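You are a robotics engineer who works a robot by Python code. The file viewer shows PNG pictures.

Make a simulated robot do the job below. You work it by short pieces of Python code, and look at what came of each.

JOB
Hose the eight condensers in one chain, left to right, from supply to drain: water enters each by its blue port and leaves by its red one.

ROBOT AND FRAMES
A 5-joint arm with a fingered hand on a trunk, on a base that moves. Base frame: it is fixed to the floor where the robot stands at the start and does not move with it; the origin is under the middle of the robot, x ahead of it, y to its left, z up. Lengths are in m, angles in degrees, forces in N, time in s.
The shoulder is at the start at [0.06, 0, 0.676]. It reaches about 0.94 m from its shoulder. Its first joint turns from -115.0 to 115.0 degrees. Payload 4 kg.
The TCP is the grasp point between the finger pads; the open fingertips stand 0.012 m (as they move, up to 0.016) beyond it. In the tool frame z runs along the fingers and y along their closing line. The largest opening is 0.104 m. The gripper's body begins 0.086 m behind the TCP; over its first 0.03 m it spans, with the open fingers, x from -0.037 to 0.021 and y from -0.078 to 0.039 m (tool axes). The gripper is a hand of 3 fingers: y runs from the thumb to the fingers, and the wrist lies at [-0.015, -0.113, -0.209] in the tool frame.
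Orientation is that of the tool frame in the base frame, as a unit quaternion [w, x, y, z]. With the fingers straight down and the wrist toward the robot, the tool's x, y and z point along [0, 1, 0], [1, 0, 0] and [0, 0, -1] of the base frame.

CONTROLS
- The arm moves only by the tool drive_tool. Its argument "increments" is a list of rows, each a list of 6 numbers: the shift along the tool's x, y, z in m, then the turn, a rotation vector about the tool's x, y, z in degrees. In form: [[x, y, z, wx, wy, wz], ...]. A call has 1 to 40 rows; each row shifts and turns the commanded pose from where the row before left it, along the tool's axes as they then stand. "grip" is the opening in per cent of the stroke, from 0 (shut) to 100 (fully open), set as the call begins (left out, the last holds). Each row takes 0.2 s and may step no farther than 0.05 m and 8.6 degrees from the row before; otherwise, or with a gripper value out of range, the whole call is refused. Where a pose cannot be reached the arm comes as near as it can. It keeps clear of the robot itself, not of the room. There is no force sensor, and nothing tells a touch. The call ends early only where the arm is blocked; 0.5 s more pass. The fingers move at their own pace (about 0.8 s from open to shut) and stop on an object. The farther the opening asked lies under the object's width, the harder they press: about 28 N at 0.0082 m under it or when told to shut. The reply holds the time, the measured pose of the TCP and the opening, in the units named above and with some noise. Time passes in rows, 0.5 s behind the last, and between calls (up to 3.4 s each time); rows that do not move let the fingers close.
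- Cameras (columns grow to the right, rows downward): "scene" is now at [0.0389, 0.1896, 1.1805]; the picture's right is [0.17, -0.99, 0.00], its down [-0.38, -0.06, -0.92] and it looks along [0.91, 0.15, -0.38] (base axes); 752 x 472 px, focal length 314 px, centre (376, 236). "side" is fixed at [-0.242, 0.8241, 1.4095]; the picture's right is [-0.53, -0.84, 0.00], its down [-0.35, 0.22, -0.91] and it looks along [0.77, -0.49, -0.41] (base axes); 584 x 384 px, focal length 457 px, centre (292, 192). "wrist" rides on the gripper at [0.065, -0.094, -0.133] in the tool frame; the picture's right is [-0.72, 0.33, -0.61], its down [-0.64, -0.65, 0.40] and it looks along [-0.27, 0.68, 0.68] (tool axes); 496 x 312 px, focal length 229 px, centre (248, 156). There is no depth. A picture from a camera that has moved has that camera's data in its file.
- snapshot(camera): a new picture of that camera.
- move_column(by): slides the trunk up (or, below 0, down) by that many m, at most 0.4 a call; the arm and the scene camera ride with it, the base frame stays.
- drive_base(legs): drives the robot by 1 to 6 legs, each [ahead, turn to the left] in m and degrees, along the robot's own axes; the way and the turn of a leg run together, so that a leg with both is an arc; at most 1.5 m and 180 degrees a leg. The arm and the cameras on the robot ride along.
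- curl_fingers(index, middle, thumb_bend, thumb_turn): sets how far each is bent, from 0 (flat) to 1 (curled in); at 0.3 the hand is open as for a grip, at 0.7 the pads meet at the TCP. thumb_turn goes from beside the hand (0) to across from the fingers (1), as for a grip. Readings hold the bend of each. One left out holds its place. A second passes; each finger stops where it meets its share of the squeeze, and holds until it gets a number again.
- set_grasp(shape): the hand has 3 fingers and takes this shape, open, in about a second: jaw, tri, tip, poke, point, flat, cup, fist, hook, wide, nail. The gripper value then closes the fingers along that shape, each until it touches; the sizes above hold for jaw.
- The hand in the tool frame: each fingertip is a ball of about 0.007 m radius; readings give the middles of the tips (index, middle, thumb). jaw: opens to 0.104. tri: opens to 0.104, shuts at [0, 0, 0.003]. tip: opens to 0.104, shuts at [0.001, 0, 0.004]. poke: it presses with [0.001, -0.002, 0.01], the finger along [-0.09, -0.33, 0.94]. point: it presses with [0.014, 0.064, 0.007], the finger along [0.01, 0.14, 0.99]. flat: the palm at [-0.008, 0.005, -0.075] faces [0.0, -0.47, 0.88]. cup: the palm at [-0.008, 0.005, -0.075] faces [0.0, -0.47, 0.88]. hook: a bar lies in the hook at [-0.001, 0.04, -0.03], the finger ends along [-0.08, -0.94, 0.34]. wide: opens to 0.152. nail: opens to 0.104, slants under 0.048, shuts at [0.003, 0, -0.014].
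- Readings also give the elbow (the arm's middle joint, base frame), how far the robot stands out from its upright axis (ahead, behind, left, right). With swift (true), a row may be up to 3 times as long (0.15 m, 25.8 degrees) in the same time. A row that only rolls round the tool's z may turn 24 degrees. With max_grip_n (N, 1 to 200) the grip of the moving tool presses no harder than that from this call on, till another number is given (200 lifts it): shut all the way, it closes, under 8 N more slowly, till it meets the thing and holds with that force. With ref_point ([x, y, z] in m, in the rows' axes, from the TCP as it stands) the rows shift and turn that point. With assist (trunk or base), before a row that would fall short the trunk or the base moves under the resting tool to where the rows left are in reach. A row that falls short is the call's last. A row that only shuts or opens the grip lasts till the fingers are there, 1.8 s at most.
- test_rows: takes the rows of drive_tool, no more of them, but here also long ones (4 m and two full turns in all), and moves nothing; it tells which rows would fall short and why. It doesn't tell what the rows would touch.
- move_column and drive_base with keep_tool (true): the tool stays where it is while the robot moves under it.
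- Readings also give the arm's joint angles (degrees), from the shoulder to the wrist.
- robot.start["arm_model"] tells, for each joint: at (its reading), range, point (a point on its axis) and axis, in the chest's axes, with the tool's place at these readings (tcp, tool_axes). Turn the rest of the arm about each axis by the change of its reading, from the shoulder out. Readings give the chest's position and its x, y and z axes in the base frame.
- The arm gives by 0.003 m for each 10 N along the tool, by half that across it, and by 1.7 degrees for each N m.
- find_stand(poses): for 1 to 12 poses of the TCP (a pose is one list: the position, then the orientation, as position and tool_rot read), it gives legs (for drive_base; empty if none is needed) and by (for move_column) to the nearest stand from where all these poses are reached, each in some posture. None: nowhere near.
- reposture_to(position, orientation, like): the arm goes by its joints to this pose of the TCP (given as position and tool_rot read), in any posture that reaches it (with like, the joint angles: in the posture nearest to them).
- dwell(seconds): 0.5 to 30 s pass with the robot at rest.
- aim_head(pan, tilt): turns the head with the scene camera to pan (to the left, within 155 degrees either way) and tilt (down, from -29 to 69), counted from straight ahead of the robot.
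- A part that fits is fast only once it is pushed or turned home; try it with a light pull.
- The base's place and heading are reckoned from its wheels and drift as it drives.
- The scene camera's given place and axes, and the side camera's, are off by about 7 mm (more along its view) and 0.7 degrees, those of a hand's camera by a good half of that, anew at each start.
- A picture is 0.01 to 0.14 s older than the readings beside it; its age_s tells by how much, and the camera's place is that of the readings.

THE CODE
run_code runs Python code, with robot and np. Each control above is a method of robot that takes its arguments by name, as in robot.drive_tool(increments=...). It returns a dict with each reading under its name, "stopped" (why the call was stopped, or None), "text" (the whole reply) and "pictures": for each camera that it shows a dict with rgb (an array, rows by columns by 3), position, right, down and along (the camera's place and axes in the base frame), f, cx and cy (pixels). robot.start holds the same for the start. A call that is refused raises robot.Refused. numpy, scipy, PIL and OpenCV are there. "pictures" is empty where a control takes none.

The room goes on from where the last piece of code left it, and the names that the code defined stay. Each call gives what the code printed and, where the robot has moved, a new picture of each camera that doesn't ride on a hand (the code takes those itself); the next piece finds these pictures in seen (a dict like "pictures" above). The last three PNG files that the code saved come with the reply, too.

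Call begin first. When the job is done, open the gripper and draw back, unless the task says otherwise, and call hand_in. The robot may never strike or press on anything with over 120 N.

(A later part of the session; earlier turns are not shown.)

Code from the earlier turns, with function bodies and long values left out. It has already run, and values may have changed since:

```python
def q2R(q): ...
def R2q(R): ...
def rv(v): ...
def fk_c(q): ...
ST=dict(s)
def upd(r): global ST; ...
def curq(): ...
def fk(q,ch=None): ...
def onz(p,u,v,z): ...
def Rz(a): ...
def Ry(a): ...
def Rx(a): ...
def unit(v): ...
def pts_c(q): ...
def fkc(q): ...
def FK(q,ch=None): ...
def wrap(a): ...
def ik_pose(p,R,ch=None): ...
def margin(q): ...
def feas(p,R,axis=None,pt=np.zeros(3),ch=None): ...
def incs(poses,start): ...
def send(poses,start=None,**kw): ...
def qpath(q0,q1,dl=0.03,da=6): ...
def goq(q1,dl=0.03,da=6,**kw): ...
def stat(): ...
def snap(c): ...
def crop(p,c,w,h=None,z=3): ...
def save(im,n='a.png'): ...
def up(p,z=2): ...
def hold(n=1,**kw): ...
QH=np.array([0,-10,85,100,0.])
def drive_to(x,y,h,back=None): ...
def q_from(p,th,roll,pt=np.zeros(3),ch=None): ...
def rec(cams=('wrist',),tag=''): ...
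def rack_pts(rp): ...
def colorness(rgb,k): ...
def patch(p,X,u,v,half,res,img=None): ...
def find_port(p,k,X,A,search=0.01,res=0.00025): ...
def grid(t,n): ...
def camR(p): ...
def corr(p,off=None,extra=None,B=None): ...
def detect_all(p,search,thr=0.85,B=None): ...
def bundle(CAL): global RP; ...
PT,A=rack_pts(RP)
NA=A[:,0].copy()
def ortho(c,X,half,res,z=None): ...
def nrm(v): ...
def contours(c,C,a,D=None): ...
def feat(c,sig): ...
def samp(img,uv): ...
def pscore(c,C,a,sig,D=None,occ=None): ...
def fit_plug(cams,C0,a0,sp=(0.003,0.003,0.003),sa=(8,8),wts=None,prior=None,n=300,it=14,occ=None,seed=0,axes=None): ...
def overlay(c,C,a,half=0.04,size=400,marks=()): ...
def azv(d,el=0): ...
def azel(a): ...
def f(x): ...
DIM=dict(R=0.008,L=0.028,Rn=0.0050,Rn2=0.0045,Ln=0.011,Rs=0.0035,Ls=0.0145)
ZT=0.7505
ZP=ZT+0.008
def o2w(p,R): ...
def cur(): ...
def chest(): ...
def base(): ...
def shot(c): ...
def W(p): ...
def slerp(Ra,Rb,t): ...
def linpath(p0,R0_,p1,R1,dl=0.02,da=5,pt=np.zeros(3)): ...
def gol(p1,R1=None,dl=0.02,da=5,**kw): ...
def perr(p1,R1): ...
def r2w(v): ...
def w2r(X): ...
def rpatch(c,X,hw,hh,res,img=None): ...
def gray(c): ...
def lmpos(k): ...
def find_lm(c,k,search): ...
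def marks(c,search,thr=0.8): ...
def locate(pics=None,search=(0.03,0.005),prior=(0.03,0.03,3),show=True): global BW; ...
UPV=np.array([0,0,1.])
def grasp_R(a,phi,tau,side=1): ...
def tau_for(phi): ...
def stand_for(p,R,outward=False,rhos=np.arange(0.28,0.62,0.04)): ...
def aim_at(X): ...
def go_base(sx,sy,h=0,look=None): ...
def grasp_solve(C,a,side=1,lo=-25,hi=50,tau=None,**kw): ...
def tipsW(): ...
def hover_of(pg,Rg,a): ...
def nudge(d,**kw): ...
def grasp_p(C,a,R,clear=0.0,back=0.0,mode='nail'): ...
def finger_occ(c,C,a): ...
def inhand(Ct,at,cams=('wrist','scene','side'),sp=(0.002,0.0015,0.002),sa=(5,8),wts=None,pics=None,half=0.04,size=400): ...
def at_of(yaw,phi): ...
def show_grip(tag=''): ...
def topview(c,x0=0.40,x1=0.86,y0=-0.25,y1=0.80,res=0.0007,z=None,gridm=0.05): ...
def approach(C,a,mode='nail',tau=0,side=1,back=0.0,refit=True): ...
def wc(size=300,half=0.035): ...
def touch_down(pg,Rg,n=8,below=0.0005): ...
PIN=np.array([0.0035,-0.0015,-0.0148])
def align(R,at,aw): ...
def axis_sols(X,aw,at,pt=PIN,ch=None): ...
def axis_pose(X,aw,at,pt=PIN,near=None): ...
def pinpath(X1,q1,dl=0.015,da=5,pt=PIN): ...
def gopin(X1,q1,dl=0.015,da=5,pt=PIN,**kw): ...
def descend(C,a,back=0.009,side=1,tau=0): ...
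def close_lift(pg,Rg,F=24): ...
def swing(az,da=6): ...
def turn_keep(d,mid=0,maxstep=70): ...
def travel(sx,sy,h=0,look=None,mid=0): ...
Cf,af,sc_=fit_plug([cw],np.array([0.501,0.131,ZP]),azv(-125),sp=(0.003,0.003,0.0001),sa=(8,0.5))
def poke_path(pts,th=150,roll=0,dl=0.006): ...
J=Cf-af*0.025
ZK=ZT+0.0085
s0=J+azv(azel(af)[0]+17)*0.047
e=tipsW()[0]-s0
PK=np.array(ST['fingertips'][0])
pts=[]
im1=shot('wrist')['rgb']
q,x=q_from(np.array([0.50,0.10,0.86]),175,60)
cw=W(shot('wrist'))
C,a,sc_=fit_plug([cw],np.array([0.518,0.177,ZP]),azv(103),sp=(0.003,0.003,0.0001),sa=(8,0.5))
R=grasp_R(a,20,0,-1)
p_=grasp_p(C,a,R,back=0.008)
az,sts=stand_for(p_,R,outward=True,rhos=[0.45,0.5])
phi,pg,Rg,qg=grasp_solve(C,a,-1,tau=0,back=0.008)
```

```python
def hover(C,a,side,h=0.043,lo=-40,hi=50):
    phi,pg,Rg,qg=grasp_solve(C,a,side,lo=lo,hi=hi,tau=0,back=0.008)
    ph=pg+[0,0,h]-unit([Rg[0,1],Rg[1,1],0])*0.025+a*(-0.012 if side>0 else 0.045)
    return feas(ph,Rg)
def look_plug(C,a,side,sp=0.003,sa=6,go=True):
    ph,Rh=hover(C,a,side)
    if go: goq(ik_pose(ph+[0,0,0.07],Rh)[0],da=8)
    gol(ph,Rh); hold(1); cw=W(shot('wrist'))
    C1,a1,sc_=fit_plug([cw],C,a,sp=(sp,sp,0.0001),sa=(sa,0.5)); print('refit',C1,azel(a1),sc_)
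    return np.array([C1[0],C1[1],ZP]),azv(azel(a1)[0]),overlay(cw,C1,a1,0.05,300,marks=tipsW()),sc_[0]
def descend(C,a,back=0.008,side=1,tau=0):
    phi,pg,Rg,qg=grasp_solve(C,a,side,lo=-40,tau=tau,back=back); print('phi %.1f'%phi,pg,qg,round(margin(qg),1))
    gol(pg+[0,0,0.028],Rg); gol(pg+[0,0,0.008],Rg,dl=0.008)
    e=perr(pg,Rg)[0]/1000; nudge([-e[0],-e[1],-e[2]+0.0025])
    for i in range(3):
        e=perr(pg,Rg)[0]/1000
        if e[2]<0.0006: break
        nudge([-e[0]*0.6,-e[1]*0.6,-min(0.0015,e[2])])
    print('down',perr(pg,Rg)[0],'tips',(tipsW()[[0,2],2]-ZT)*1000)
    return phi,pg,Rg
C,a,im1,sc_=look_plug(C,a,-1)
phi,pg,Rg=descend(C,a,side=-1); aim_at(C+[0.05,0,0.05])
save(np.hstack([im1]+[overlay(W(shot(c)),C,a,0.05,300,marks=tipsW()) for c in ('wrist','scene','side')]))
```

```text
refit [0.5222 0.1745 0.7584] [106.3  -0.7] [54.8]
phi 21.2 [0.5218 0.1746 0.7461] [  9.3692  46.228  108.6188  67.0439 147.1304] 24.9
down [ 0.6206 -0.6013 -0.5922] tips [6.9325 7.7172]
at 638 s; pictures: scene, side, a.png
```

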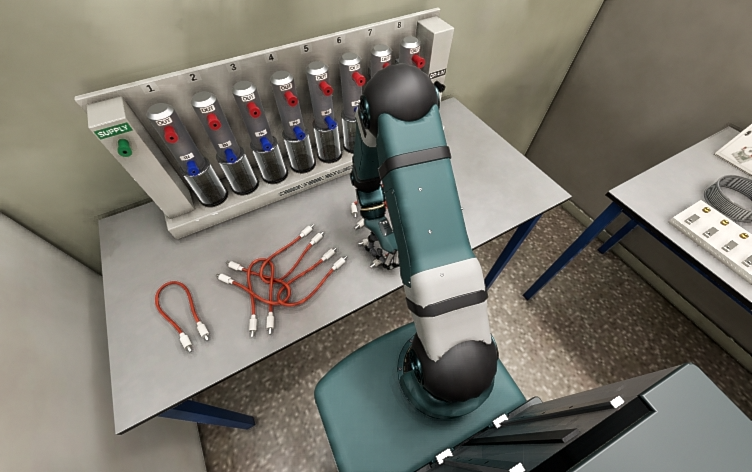

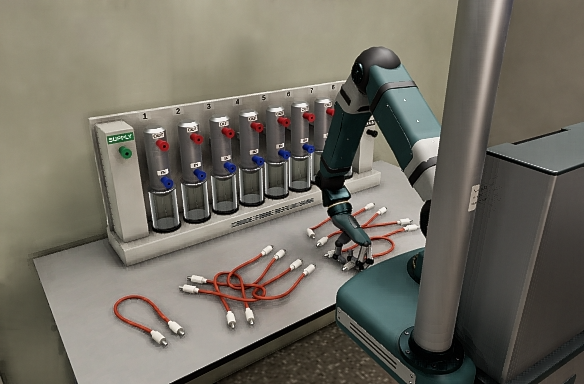

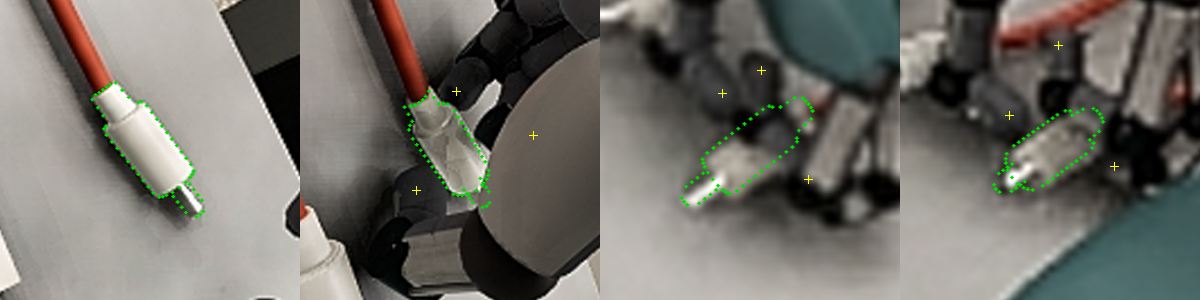

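```python
def at_of(yaw,phi,side=1): y,f=np.radians([yaw,phi]); return np.array([side*np.cos(y)*np.cos(f),np.sin(y),np.cos(y)*np.sin(f)])
ims=close_lift(pg,Rg); at=at_of(0,phi,-1)
if ST['finger_gap']>0.005:
    gol([0.56,0.19,0.88],Rg,dl=0.012); show_grip(); ims.append(wc())
    q1=curq().copy(); q1[1:4]=[0,100,85]; q1[4]=120
    gopin([0.62,0.20,1.12],q1,dl=0.015); hold(2); show_grip(); ims.append(wc())
    aim_at([0.62,0.2,1.0])
    Ct,at,im=inhand(PIN+at*0.008,at,size=300)
    save(np.vstack([np.hstack(ims),np.hstack([im,ims[0]*0])]))
else: save(np.hstack(ims))
```

```text
shut gap 0.0101 [[3.0, 11.3, -13.8], [-9.7, -2.2, -59.2], [2.5, -13.7, -14.8]] [0.74, 1.0, 0.5, 1.0]
up gap 0.0101 [[3.0, 11.3, -13.8], [-9.7, -2.2, -59.2], [2.5, -13.7, -14.8]] [0.74, 1.0, 0.5, 1.0]
 gap 0.0101 [[3.0, 11.3, -13.8], [-9.7, -2.2, -59.2], [2.1, -13.9, -14.8]] [0.74, 1.0, 0.5, 1.0]
 gap 0.0092 [[3.9, 10.3, -12.8], [-8.8, -1.7, -60.3], [3.0, -11.7, -16.9]] [0.74, 1.0, 0.5, 1.0]
in hand C [ -7.1  -0.8 -11.6] yaw,phi [-9.1  2.5] [21.6, 38.9, 46.6]
at 651 s; pictures: scene, side, a.png
```

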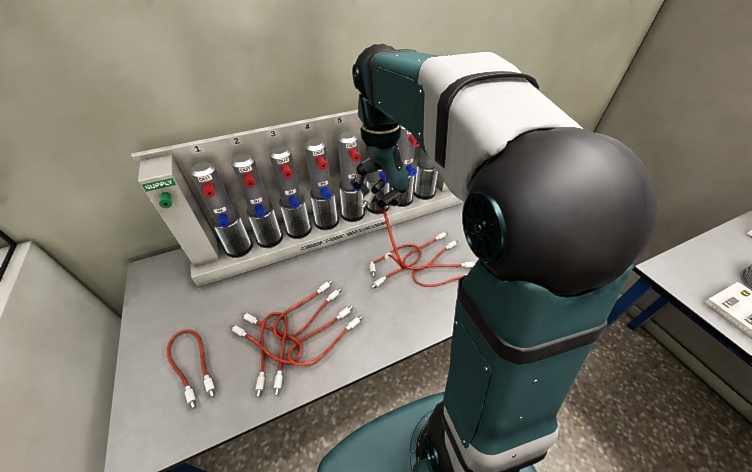

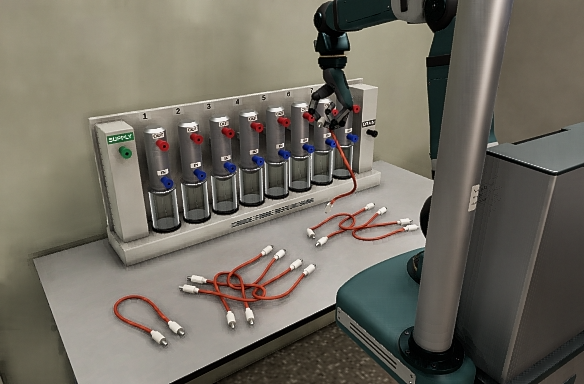

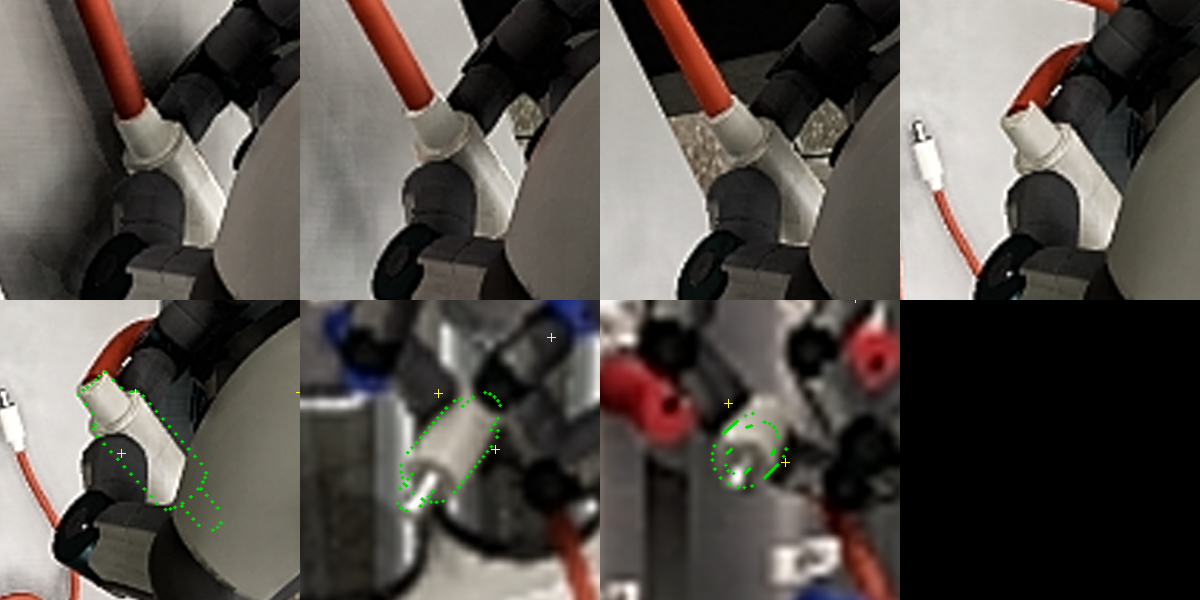

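```python
def tcam(c):
    """camera expressed in the tool frame"""
    tp,R=cur(); d=dict(position=R.T@(c['position']-tp),right=R.T@c['right'],down=R.T@c['down'],along=R.T@c['along'],f=c['f'],cx=c['cx'],cy=c['cy'],rgb=c['rgb'],cam=c['cam'])
    d['tips']=np.array(ST['fingertips']); return d
HS=[]  # occluding spheres of the nail hand, tool frame
def seg(p,q,r0,r1,n=6):
    for t in np.linspace(0,1,n): HS.append((np.array(p)*(1-t)+np.array(q)*t,r0+(r1-r0)*t))
seg([.003,.011,-.0135],[.004,.028,-.020],.0072,.008); seg([.004,.028,-.020],[.005,.042,-.038],.008,.009); seg([.005,.042,-.038],[.007,.028,-.08],.009,.011)
seg([.003,-.014,-.015],[.003,-.031,-.029],.0088,.0105); seg([.003,-.031,-.029],[.003,-.035,-.058],.0105,.012); seg([.003,-.035,-.058],[.0,-.035,-.10],.014,.022)
seg([-.009,-.002,-.059],[-.009,-.003,-.042],.007,.008); seg([-.009,-.003,-.042],[-.011,.018,-.033],.008,.009); seg([-.011,.018,-.033],[-.013,.028,-.078],.009,.011)
seg([-.005,.018,-.085],[-.012,-.06,-.14],.022,.034); seg([-.015,-.065,-.145],[-.015,-.113,-.209],.042,.05); seg([.07,-.103,-.14],[.07,-.106,-.15],.02,.02,2); seg([.06,-.10,-.14],[.01,-.07,-.145],.006,.006)
HP=np.array([h[0] for h in HS]); HR=np.array([h[1] for h in HS])
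def occ_t(c,C,a):
    P=contours(c,C[None],a[None])[0][0]; d=P-c['position']; L=np.linalg.norm(d,axis=1); d/=L[:,None]
    v=HP-c['position']; ok=np.linalg.norm(v,axis=1)>HR+0.012
    t=d@v.T; dist=np.sqrt(np.maximum((v**2).sum(1)[None]-t**2,0))
    return 1.0-((dist<HR[None])&(t<L[:,None])&(t>0)&ok[None]).any(1)
def wt_of(c): 
    mmpx=np.linalg.norm(c['position'])/c['f']*1000; return float(np.clip(1.0/mmpx,0.35,1.0))
def fit_t(cams,Ct,at,sp=(0.002,0.0015,0.002),sa=(4,8),half=0.04,size=300,quiet=False):
    wts=[wt_of(c) for c in cams]
    for k in range(2):
        occ=[occ_t(c,Ct,at) for c in cams]
        Ct,at,sc_=fit_plug(cams,Ct,at,sp=np.array(sp)/(1+k*0.5),sa=np.array(sa)/(1+k*0.5),wts=wts,occ=occ,axes=np.array([0,1.,0]),seed=k,it=11)
    if not quiet: print('in hand C',np.round(Ct*1000,1),'yaw,phi',np.round(np.degrees([np.arcsin(at[1]),np.arctan2(at[2],abs(at[0]))]),1),'tip',np.round((Ct+at*TIPL)*1000,1),sc_)
    return Ct,at,[overlay(c,Ct,at,half,size) for c in cams]
TIPL=DIM['L']/2+DIM['Ls']
def tshots(cams=('wrist','scene','side')): return [tcam(W(shot(c))) for c in cams]
V=[]
for X,th,ro in [((0.60,0.30,1.16),165,40),((0.60,0.33,1.16),160,-20),((0.66,0.42,1.14),162,-100)]:
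    gopin(X,np.array([0,0,100,th-100,ro]),da=7); hold(2); v=tshots(); show_grip(); V.append(v); _=fit_t(v,PIN+at_of(0,12,-1)*0.009,at_of(0,12,-1))
Ct,at,ims=fit_t(sum(V,[]),PIN+at_of(0,12,-1)*0.009,at_of(0,12,-1)); save(grid(ims,3))
```

```text
gap 0.0087 [[3.9, 10.3, -12.8], [-8.8, -1.7, -60.3], [3.0, -11.7, -16.9]] [0.74, 1.0, 0.5, 1.0]
in hand C [ -5.1  -1.2 -12.5] yaw,phi [-2.5 13.5] tip [-32.7  -2.4  -5.9] [18.4, 45.4, 45.9]
 gap 0.0086 [[3.9, 10.3, -12.8], [-8.8, -1.7, -60.3], [3.0, -11.7, -16.9]] [0.74, 1.0, 0.5, 1.0]
in hand C [ -4.8  -2.3 -10.5] yaw,phi [-6.8 13.6] tip [-32.3  -5.7  -3.8] [27.0, 36.1, 22.5]
 gap 0.0086 [[3.9, 10.3, -12.8], [-8.8, -1.7, -60.3], [3.0, -11.7, -16.9]] [0.74, 1.0, 0.5, 1.0]
in hand C [ -4.6  -3.2 -12.3] yaw,phi [-2.6 11.4] tip [-32.5  -4.5  -6.7] [23.8, 29.4, 20.4]
in hand C [ -4.2  -2.9 -12.1] yaw,phi [-4.1 12.5] tip [-31.9  -4.9  -5.9] [10.4, 34.6, 43.0, 29.5, 37.8, 10.3, 22.1, 31.5, 18.7]
at 666 s; pictures: scene, side, a.png
```

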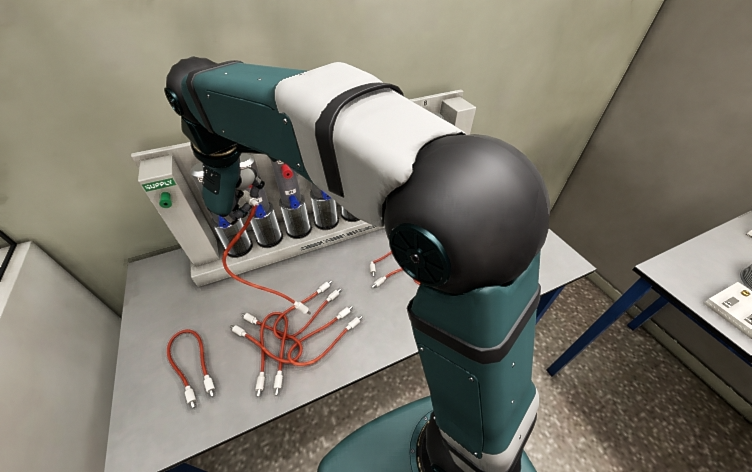

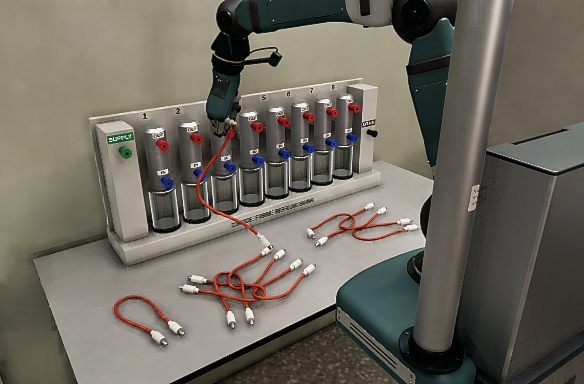

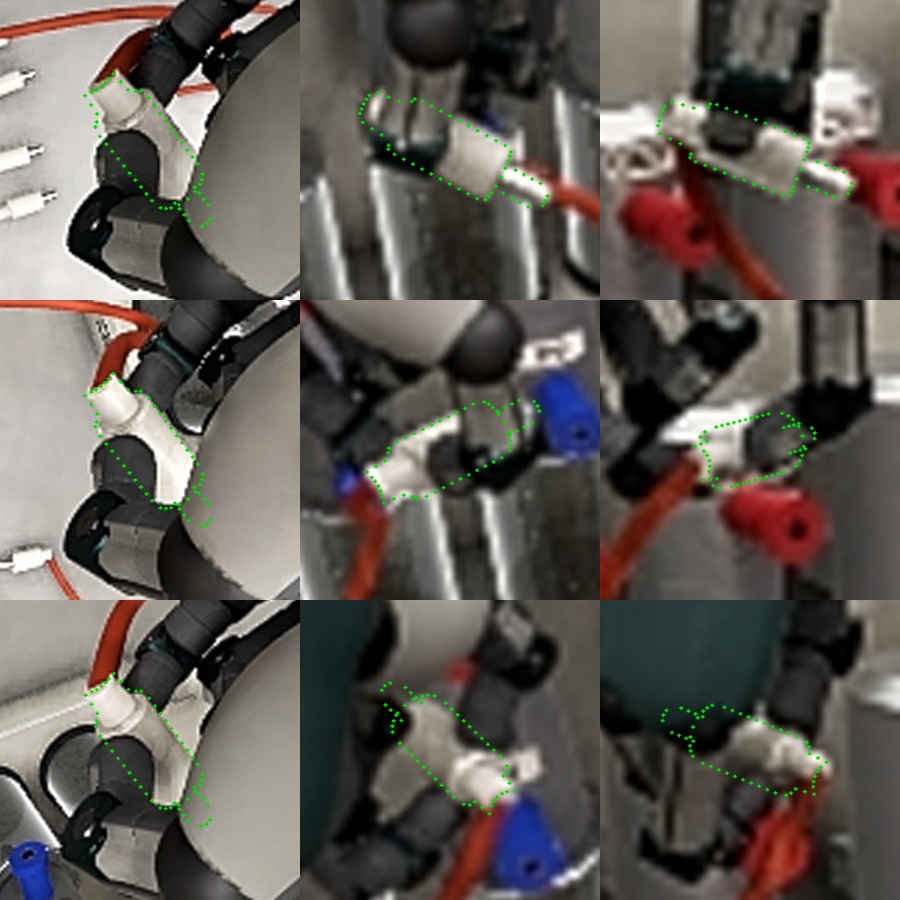

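```python
def tip_pose(k,d,Ct,at,off=(0,0),near=None):
    """tool pose with the plug's tip d before the port face; off=(left, up)"""
    X=PT[k]-NA*d+A[:,1]*off[0]+UPV*off[1]
    return axis_pose(X,NA,at,pt=Ct+at*TIPL,near=near)
o=tip_pose('B1',0.04,Ct,at); print(o[2],o[3]); Xp=o[0]+o[1]@PIN; print(Xp)
gopin([0.75,0.52,1.13],o[2],dl=0.012); hold(5)
aim_at([0.78,0.5,0.92]); locate(search=(0.005,))
gopin([0.755,0.52,1.04],o[2],dl=0.008); im1=shot('side')['rgb']
gopin([0.755,0.52,0.951],o[2],dl=0.008); hold(3); show_grip()
v=tshots(); Ct2,at2,ims=fit_t(v,Ct,at,size=400); save(np.hstack(ims))
```

```text
[-29.6181  47.8038  59.3488  64.5053 -74.455 ] 17.38358483336614
[0.7604 0.5157 0.9512]
locate n [11] shift mm/deg [ 0.21 -0.51  0.01] med px 0.07
 gap 0.008 [[2.8, 10.3, -13.1], [-9.3, -2.2, -58.9], [3.0, -11.7, -16.9]] [0.74, 1.0, 0.5, 1.0]
in hand C [ -3.7  -3.4 -11.2] yaw,phi [-9.1 11.8] tip [-31.2  -7.9  -5.4] [22.9, 31.7, 33.6]
at 679 s; pictures: scene, side, a.png
```

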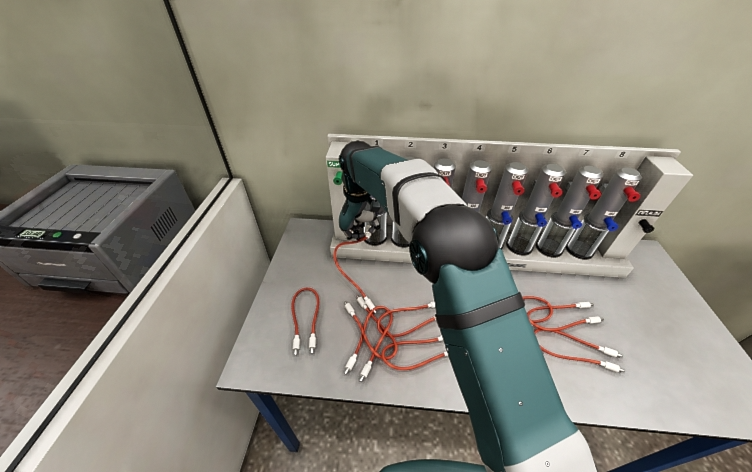

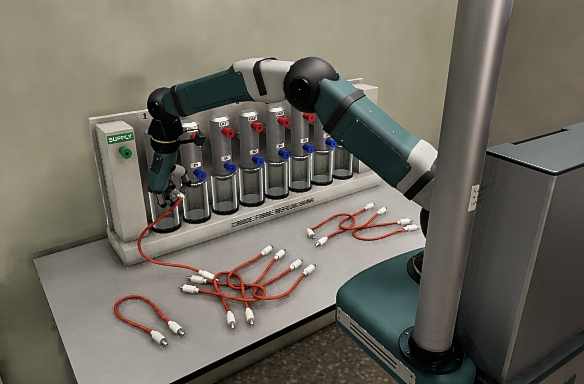

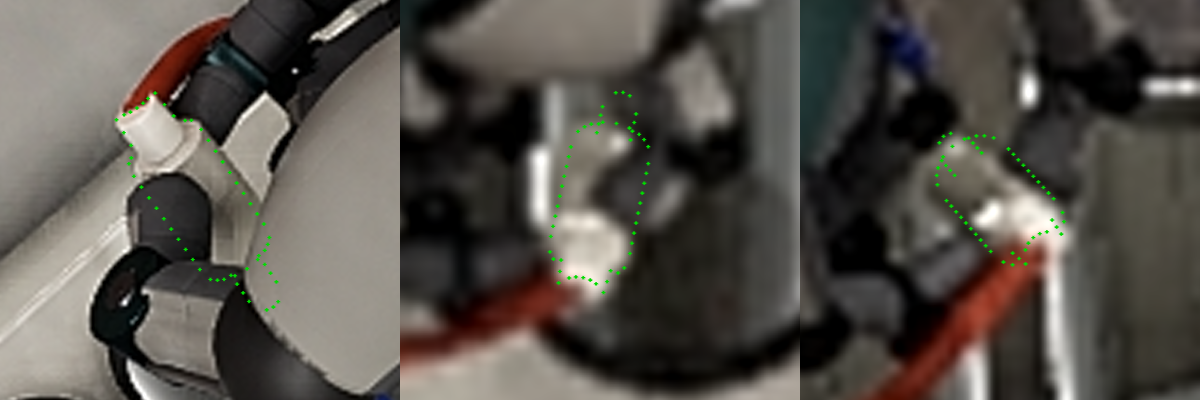

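```python
def enh(im,g=0.6): return (255*(im/255.)**g).astype(np.uint8)
tp,R=cur(); Pt=R.T@(PT['B1']-tp)
ims=[enh(overlay(c,Ct+at*0.008,None,0.04,600,marks=[Ct+at*TIPL])) for c in v]
save(np.hstack(ims))
```

```text
at 679 s; pictures: a.png
```

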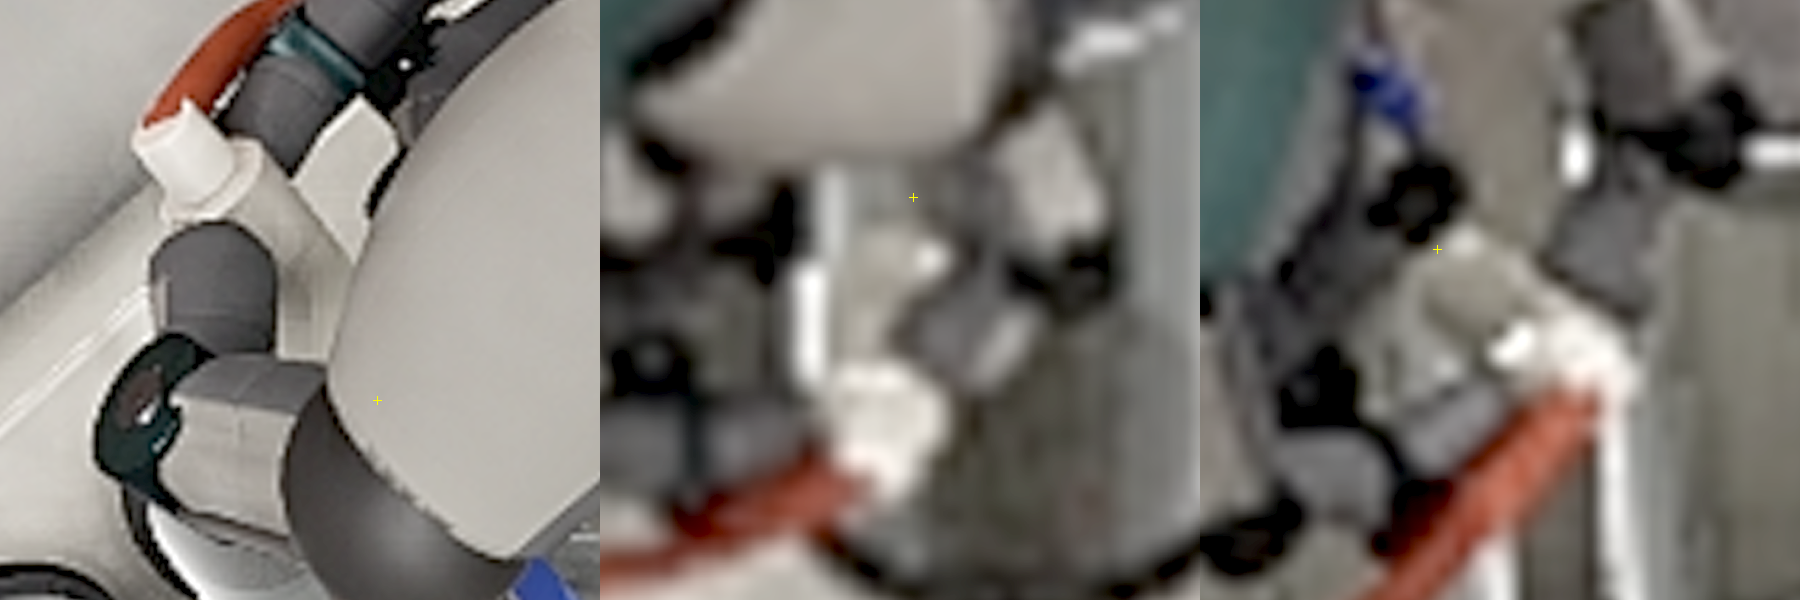

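```python
C_,a_,_=fit_t(V[0],Ct,at)
ims=[enh(overlay(c,C_,a_,0.028,450)) for c in (V[0][0],V[1][0],V[2][0],v[0])]
ims2=[enh(overlay(c,C_,None,0.028,450)) for c in (V[0][0],V[1][0],V[2][0],v[0])]
save(grid(ims+ims2,4))
```

```text
in hand C [ -5.   -1.4 -12.6] yaw,phi [-3.  13.6] tip [-32.6  -2.9  -5.9] [17.8, 45.6, 45.5]
at 679 s; pictures: a.png
```

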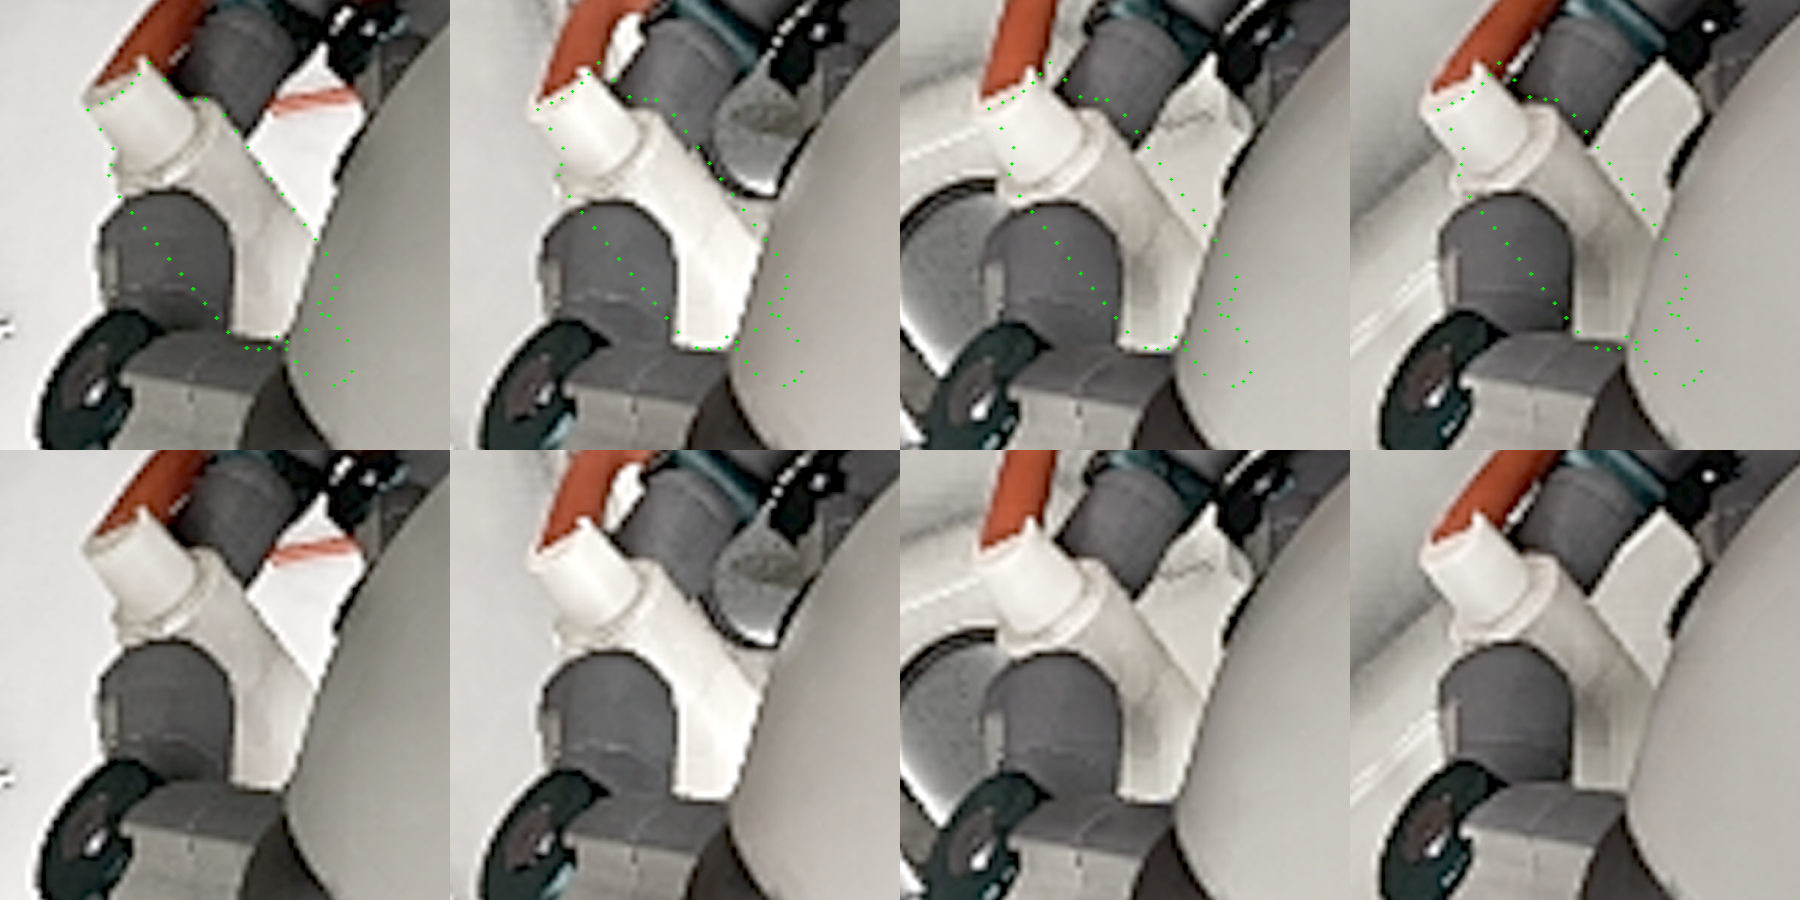

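```python
at=at_of(-2.5,13,-1); Ct=np.array([-32.3,-3.8,-5.8])/1000-at*TIPL
def tiperr(k,Ct,at):
    tp,R=cur(); return (tp+R@(Ct+at*TIPL)-PT[k])@A*1000,np.round(np.degrees(((R@at)@A)[1:]),1)
def servo_tip(k,d,Ct,at,off=(0,0),tol=0.5,n=4,dl=0.008):
    o=tip_pose(k,d,Ct,at,off); tgt=np.array([-d,off[0],off[1]])*1000
    p0,R0_=cur(); send(linpath(p0,R0_,o[0],o[1],dl,4,pt=Ct+at*TIPL))
    for i in range(n):
        e=tiperr(k,Ct,at)[0]-tgt
        if np.abs(e[1:]).max()<tol and abs(e[0])<1.5: break
        nudge(-A@e/1000*0.7)
    return tiperr(k,Ct,at)
print(servo_tip('B1',0.02,Ct,at)); print(servo_tip('B1',0.005,Ct,at))
ims=[wc()]
def step_in(k,Ct,at,dx,off=(0,0),gain=0.5):
    e=tiperr(k,Ct,at)[0]; nudge(A@np.array([dx,-(e[1]-off[0]*1000)*gain,-(e[2]-off[1]*1000)*gain])/1000); return tiperr(k,Ct,at)
for i in range(5):
    print(step_in('B1',Ct,at,2),ST['finger_gap'],ST['fingertips'][0],ST['fingertips'][2]); ims.append(wc())
save(grid([enh(i) for i in ims],6))
tp,R=cur(); save(np.hstack([enh(overlay(W(shot(c)),PT['B1']+[0,0,0.04],None,0.11,600),0.75) for c in ('scene','side')]),'b.png')
```

```text
(array([-20.2591,   0.1514,   0.2549]), array([-0.2, -0.2]))
(array([-6.3486, -0.3307, -0.3713]), array([-0.1,  0.2]))
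(array([-3.8921,  0.2737,  0.1287]), array([-0.1,  0.2])) 0.008 [0.0028, 0.0103, -0.0131] [0.003, -0.0117, -0.0169]
(array([-1.904 ,  1.3459,  0.2226]), array([-0.2,  0.2])) 0.008 [0.0028, 0.0103, -0.0131] [0.003, -0.0117, -0.0169]
(array([ 0.0171,  0.2879, -0.6774]), array([-0.2,  0.2])) 0.008 [0.0028, 0.0103, -0.0131] [0.003, -0.0117, -0.0169]
(array([ 2.2261,  0.3103, -0.6774]), array([-0.2,  0.2])) 0.008 [0.0028, 0.0103, -0.0131] [0.003, -0.0117, -0.0169]
(array([ 2.4097, -1.6059, -0.3893]), array([0. , 0.4])) 0.0083 [0.0028, 0.0103, -0.0131] [0.003, -0.0117, -0.0169]
at 689 s; pictures: scene, side, a.png, b.png
```

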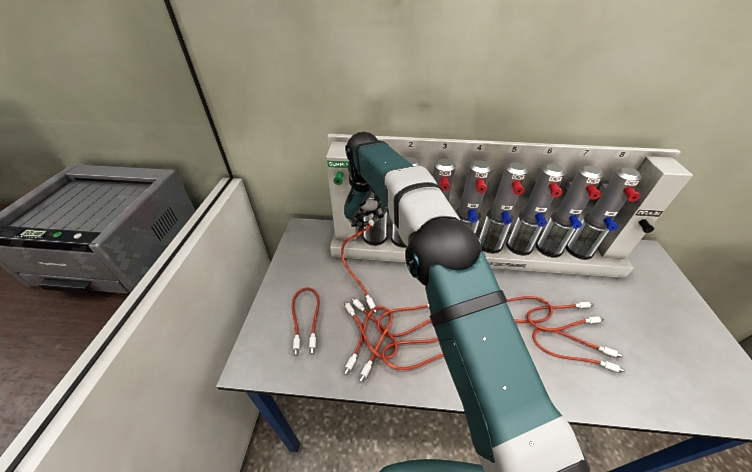

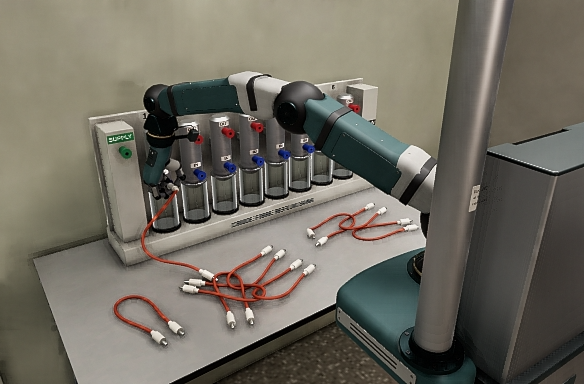

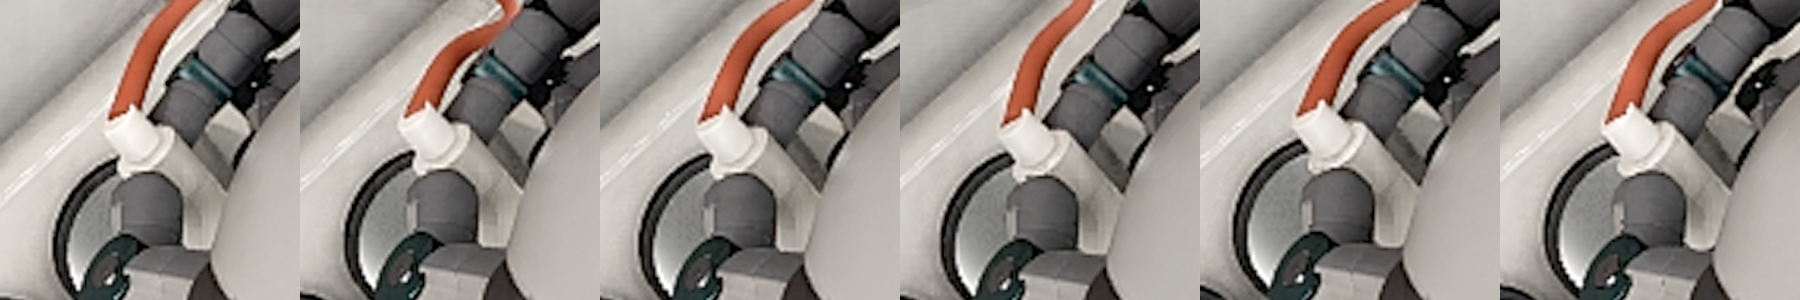

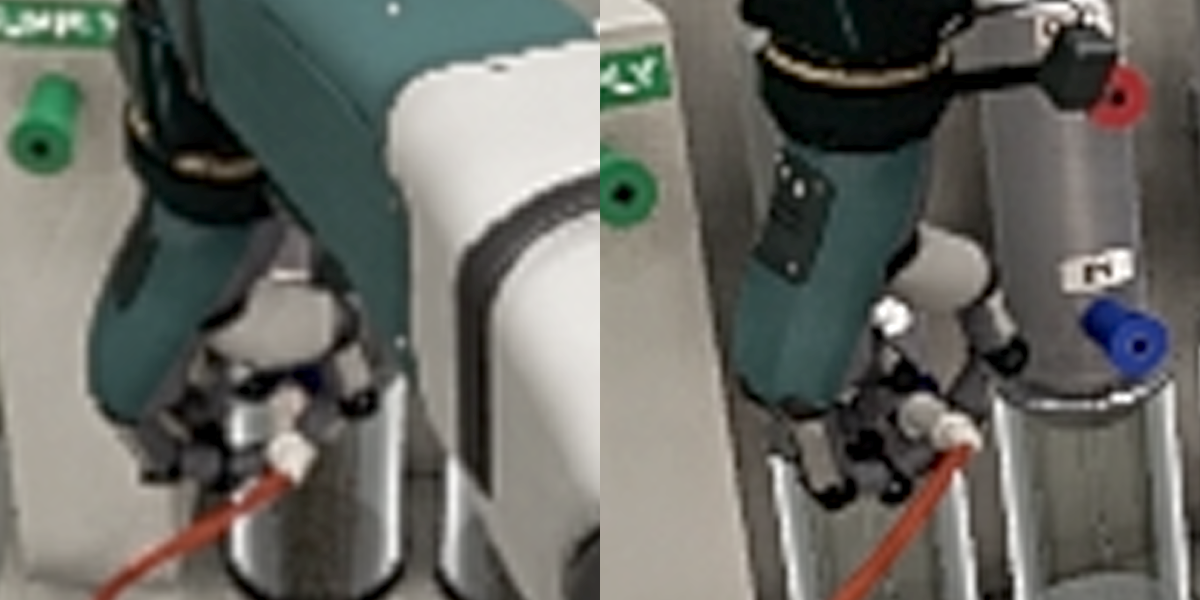

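```python
ims=[wc(400,0.03)]
for i in range(2):
    print(step_in('B1',Ct,at,1.5,gain=0.3),ST['finger_gap'],ST['fingertips']); ims.append(wc(400,0.03))
save(np.hstack([enh(i) for i in ims]))
```

```text
(array([ 2.428 , -0.0432,  0.2921]), array([0.1, 0.4])) 0.0079 [[0.0028, 0.0103, -0.0131], [-0.0093, -0.0022, -0.0589], [0.003, -0.0117, -0.0169]]
(array([2.8639, 0.1959, 0.1093]), array([0.2, 0.3])) 0.0079 [[0.0028, 0.0103, -0.0131], [-0.0093, -0.0022, -0.0589], [0.003, -0.0117, -0.0169]]
at 692 s; pictures: scene, side, a.png
```

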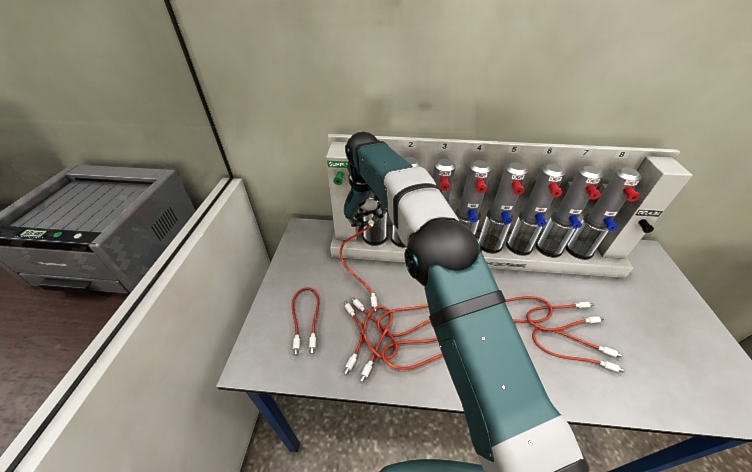

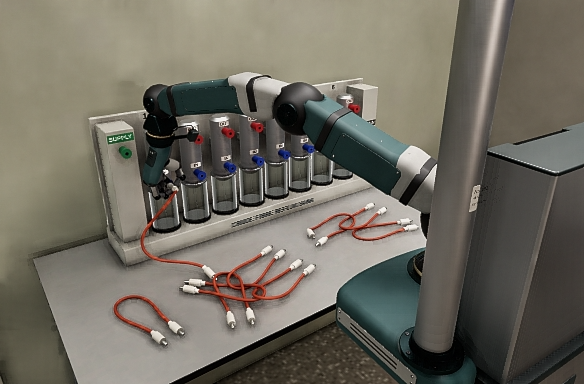

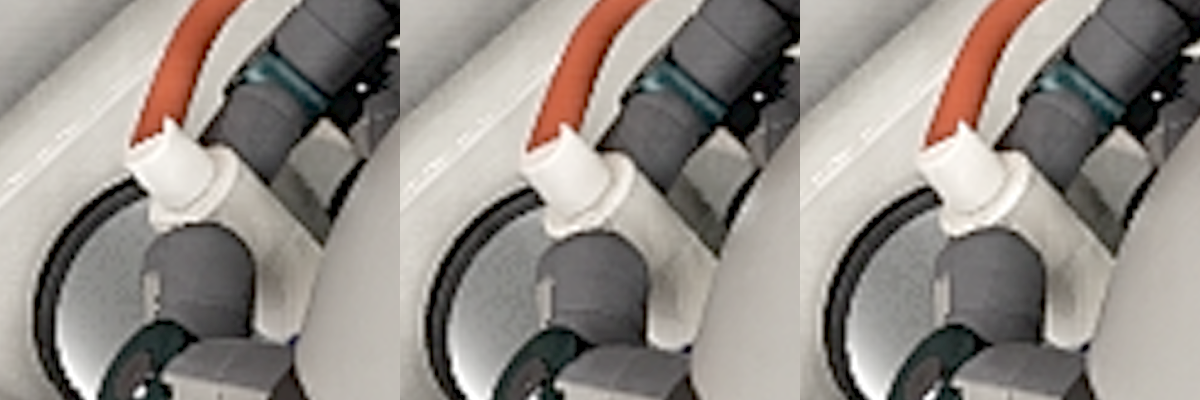

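```python
nudge(-NA*0.004); print(tiperr('B1',Ct,at))
Pp=Ct-at*0.0095; ims=[wc(300,0.03)]
for ph,d in ((16,-0.0035),(19,-0.005),(22,-0.0065),(25,-0.008)):
    at=at_of(-2.5,ph,-1); Ct=Pp+at*0.0095
    print(ph,servo_tip('B1',d,Ct,at,n=1,tol=0.8),ST['finger_gap']); ims.append(wc(300,0.03))
save(np.hstack([enh(i) for i in ims]))
save(np.hstack([enh(overlay(W(shot(c)),PT['B1']+[0,0,0.04],None,0.11,600),0.75) for c in ('scene','side')]),'b.png')
```

```text
(array([ 2.3606, -2.2204,  0.2196]), array([0. , 0.4]))
16 (array([3.4541, 1.1796, 0.8606]), array([-0.1, -0.3])) 0.0076
19 (array([ 3.086 , -1.2702,  0.3485]), array([ 0.1, -0. ])) 0.0079
22 (array([ 5.254 , -0.3267, -0.3644]), array([0.2, 0.1])) 0.0082
25 (array([10.8212,  1.5013,  0.6947]), array([-0.2, -0. ])) 0.0073
at 698 s; pictures: scene, side, a.png, b.png
```

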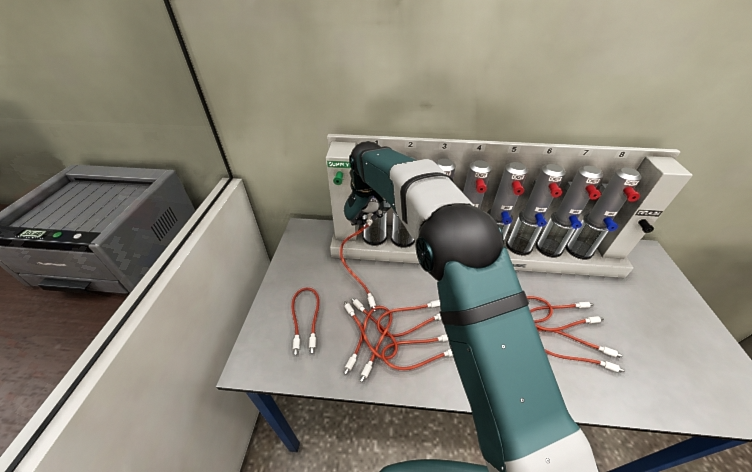

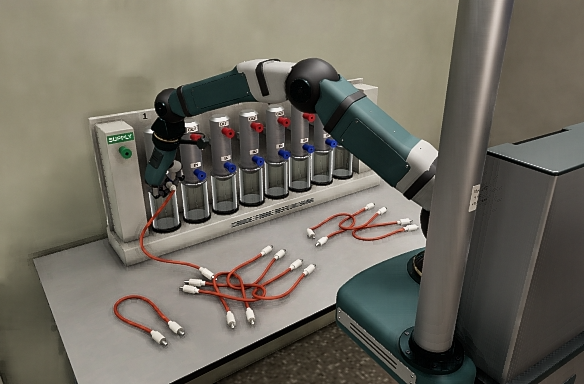

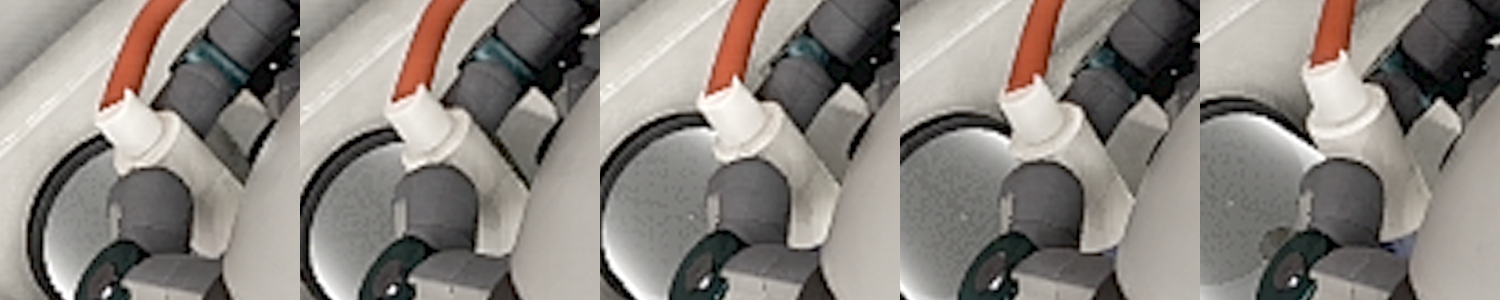

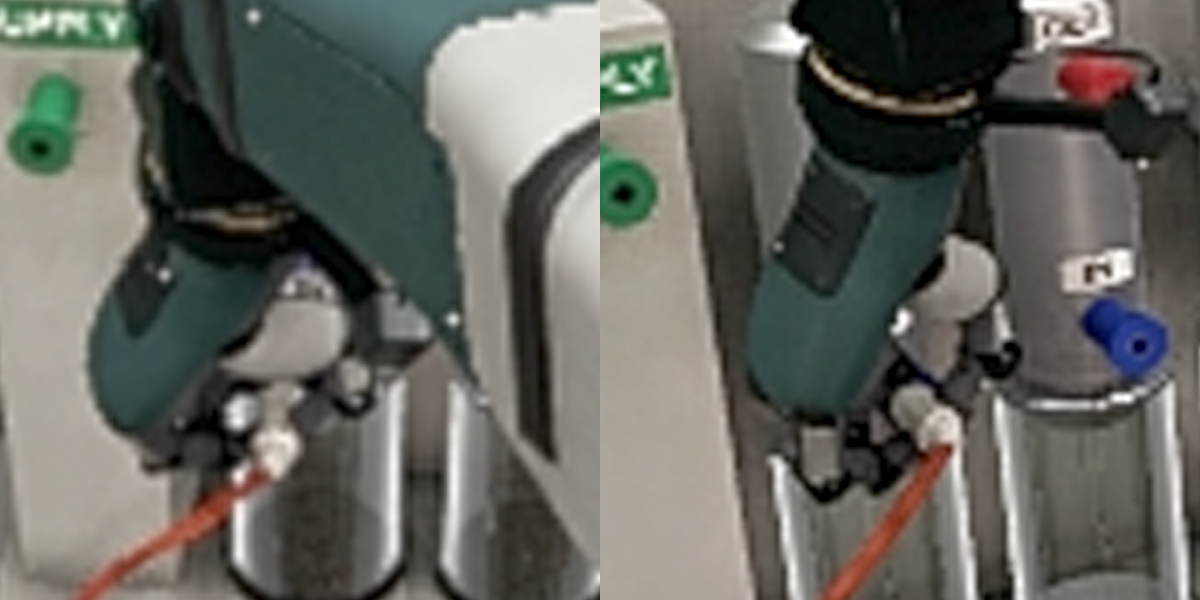

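```python
v=tshots(); show_grip()
Ct2,at2,ims=fit_t(v,Ct-at*0.005,at,sp=(0.003,0.002,0.002),sa=(6,8),size=500,half=0.035)
print(tiperr('B1',Ct2,at2))
tp,R=cur(); Pt=R.T@(PT['B1']-tp)
save(np.vstack([np.hstack([enh(i) for i in ims]),np.hstack([enh(overlay(c,Ct2,None,0.035,500,marks=[Pt])) for c in v])]))
```

```text
gap 0.0073 [[3.3, 9.8, -14.3], [-9.3, -2.2, -58.9], [4.3, -10.2, -17.0]] [0.75, 1.0, 1.0, 1.0]
in hand C [  1.7  -1.3 -16.5] yaw,phi [-9.6 21.4] tip [-24.4  -6.1  -6.2] [34.4, 38.9, 48.9]
(array([2.7668, 1.9179, 6.2971]), array([-4.4,  6.7]))
at 698 s; pictures: a.png
```

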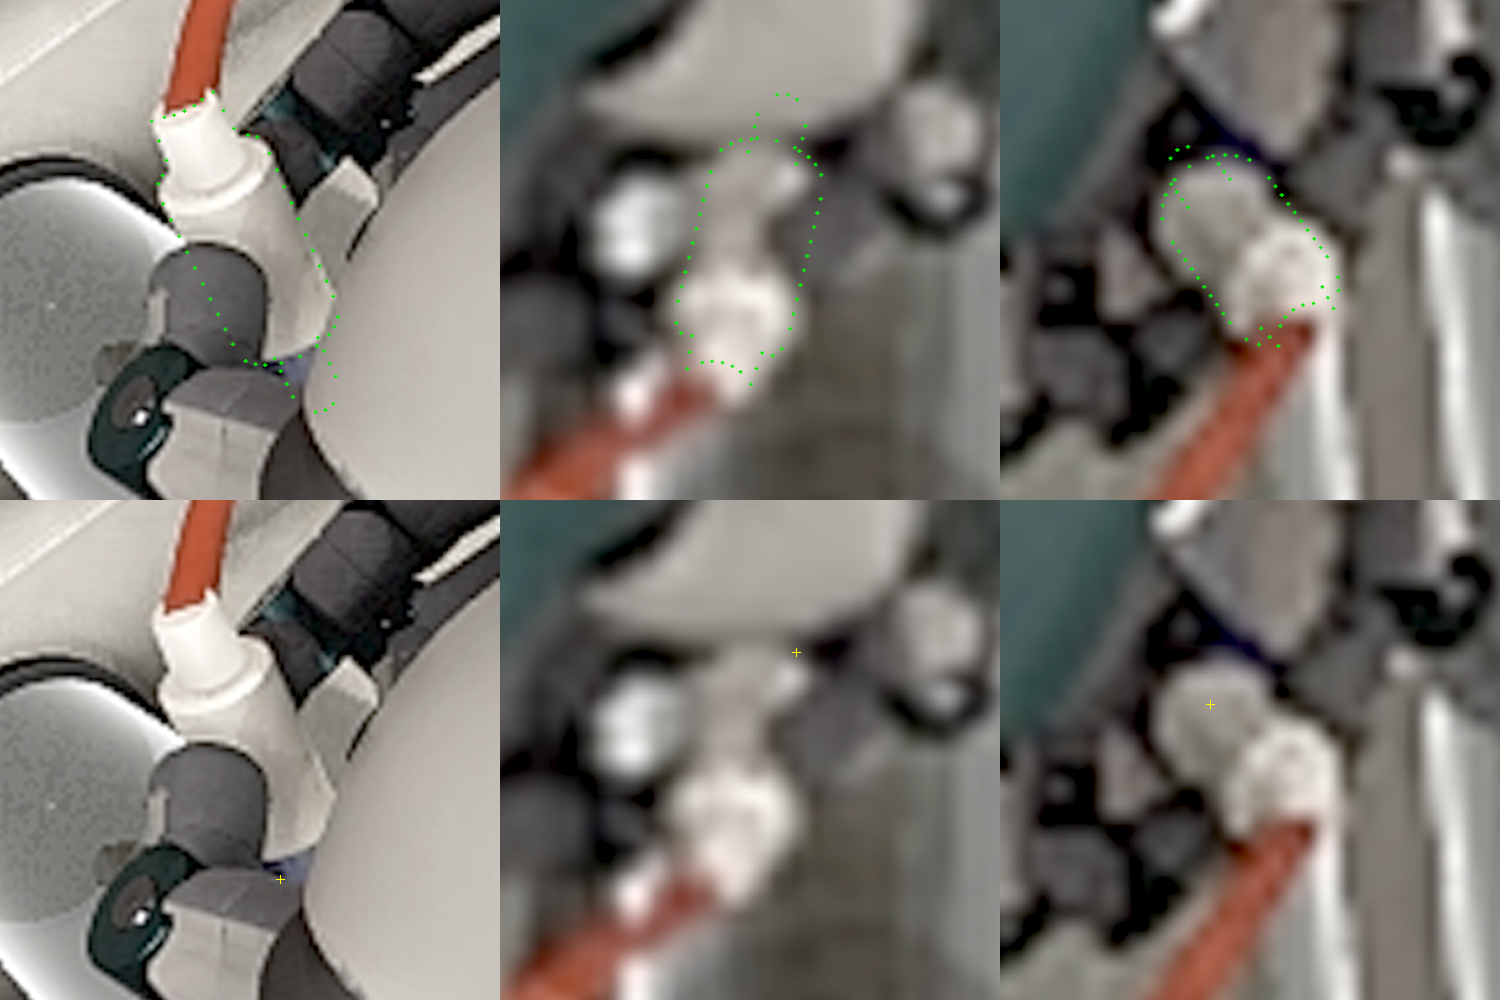

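```python
nudge(-NA*0.008); nudge(-NA*0.008); hold(2); show_grip()
v=tshots(); Ct,at,ims=fit_t(v,Ct2,at2,sp=(0.002,0.002,0.002),sa=(5,6),size=500,half=0.035); print(tiperr('B1',Ct,at))
_=fit_t(v[:1],Ct,at); _=fit_t([v[0],v[2]],Ct,at);  _=fit_t([v[0],v[1]],Ct,at)
save(np.hstack([enh(i) for i in ims]))
```

```text
gap 0.0 [[5.0, 2.6, -13.4], [-9.3, -2.2, -58.9], [5.2, -6.3, -14.9]] [0.77, 1.0, 0.5, 1.0]
in hand C [  1.    0.6 -24.9] yaw,phi [-10.5  24.9] tip [-24.4  -4.6 -13.1] [24.8, 37.4, 35.2]
(array([-13.9956,   6.3625,   9.6929]), array([-6.9,  4.2]))
in hand C [ -1.1  -0.4 -26.6] yaw,phi [-17.2  14.2] tip [-27.5  -8.9 -19.9] [32.2]
in hand C [ -0.4  -1.7 -27.9] yaw,phi [-16.7  14.3] tip [-26.9  -9.9 -21.1] [32.0, 36.6]
in hand C [ -1.1  -0.2 -26.4] yaw,phi [-17.1  13.9] tip [-27.6  -8.6 -19.9] [31.3, 37.4]
at 700 s; pictures: scene, side, a.png
```

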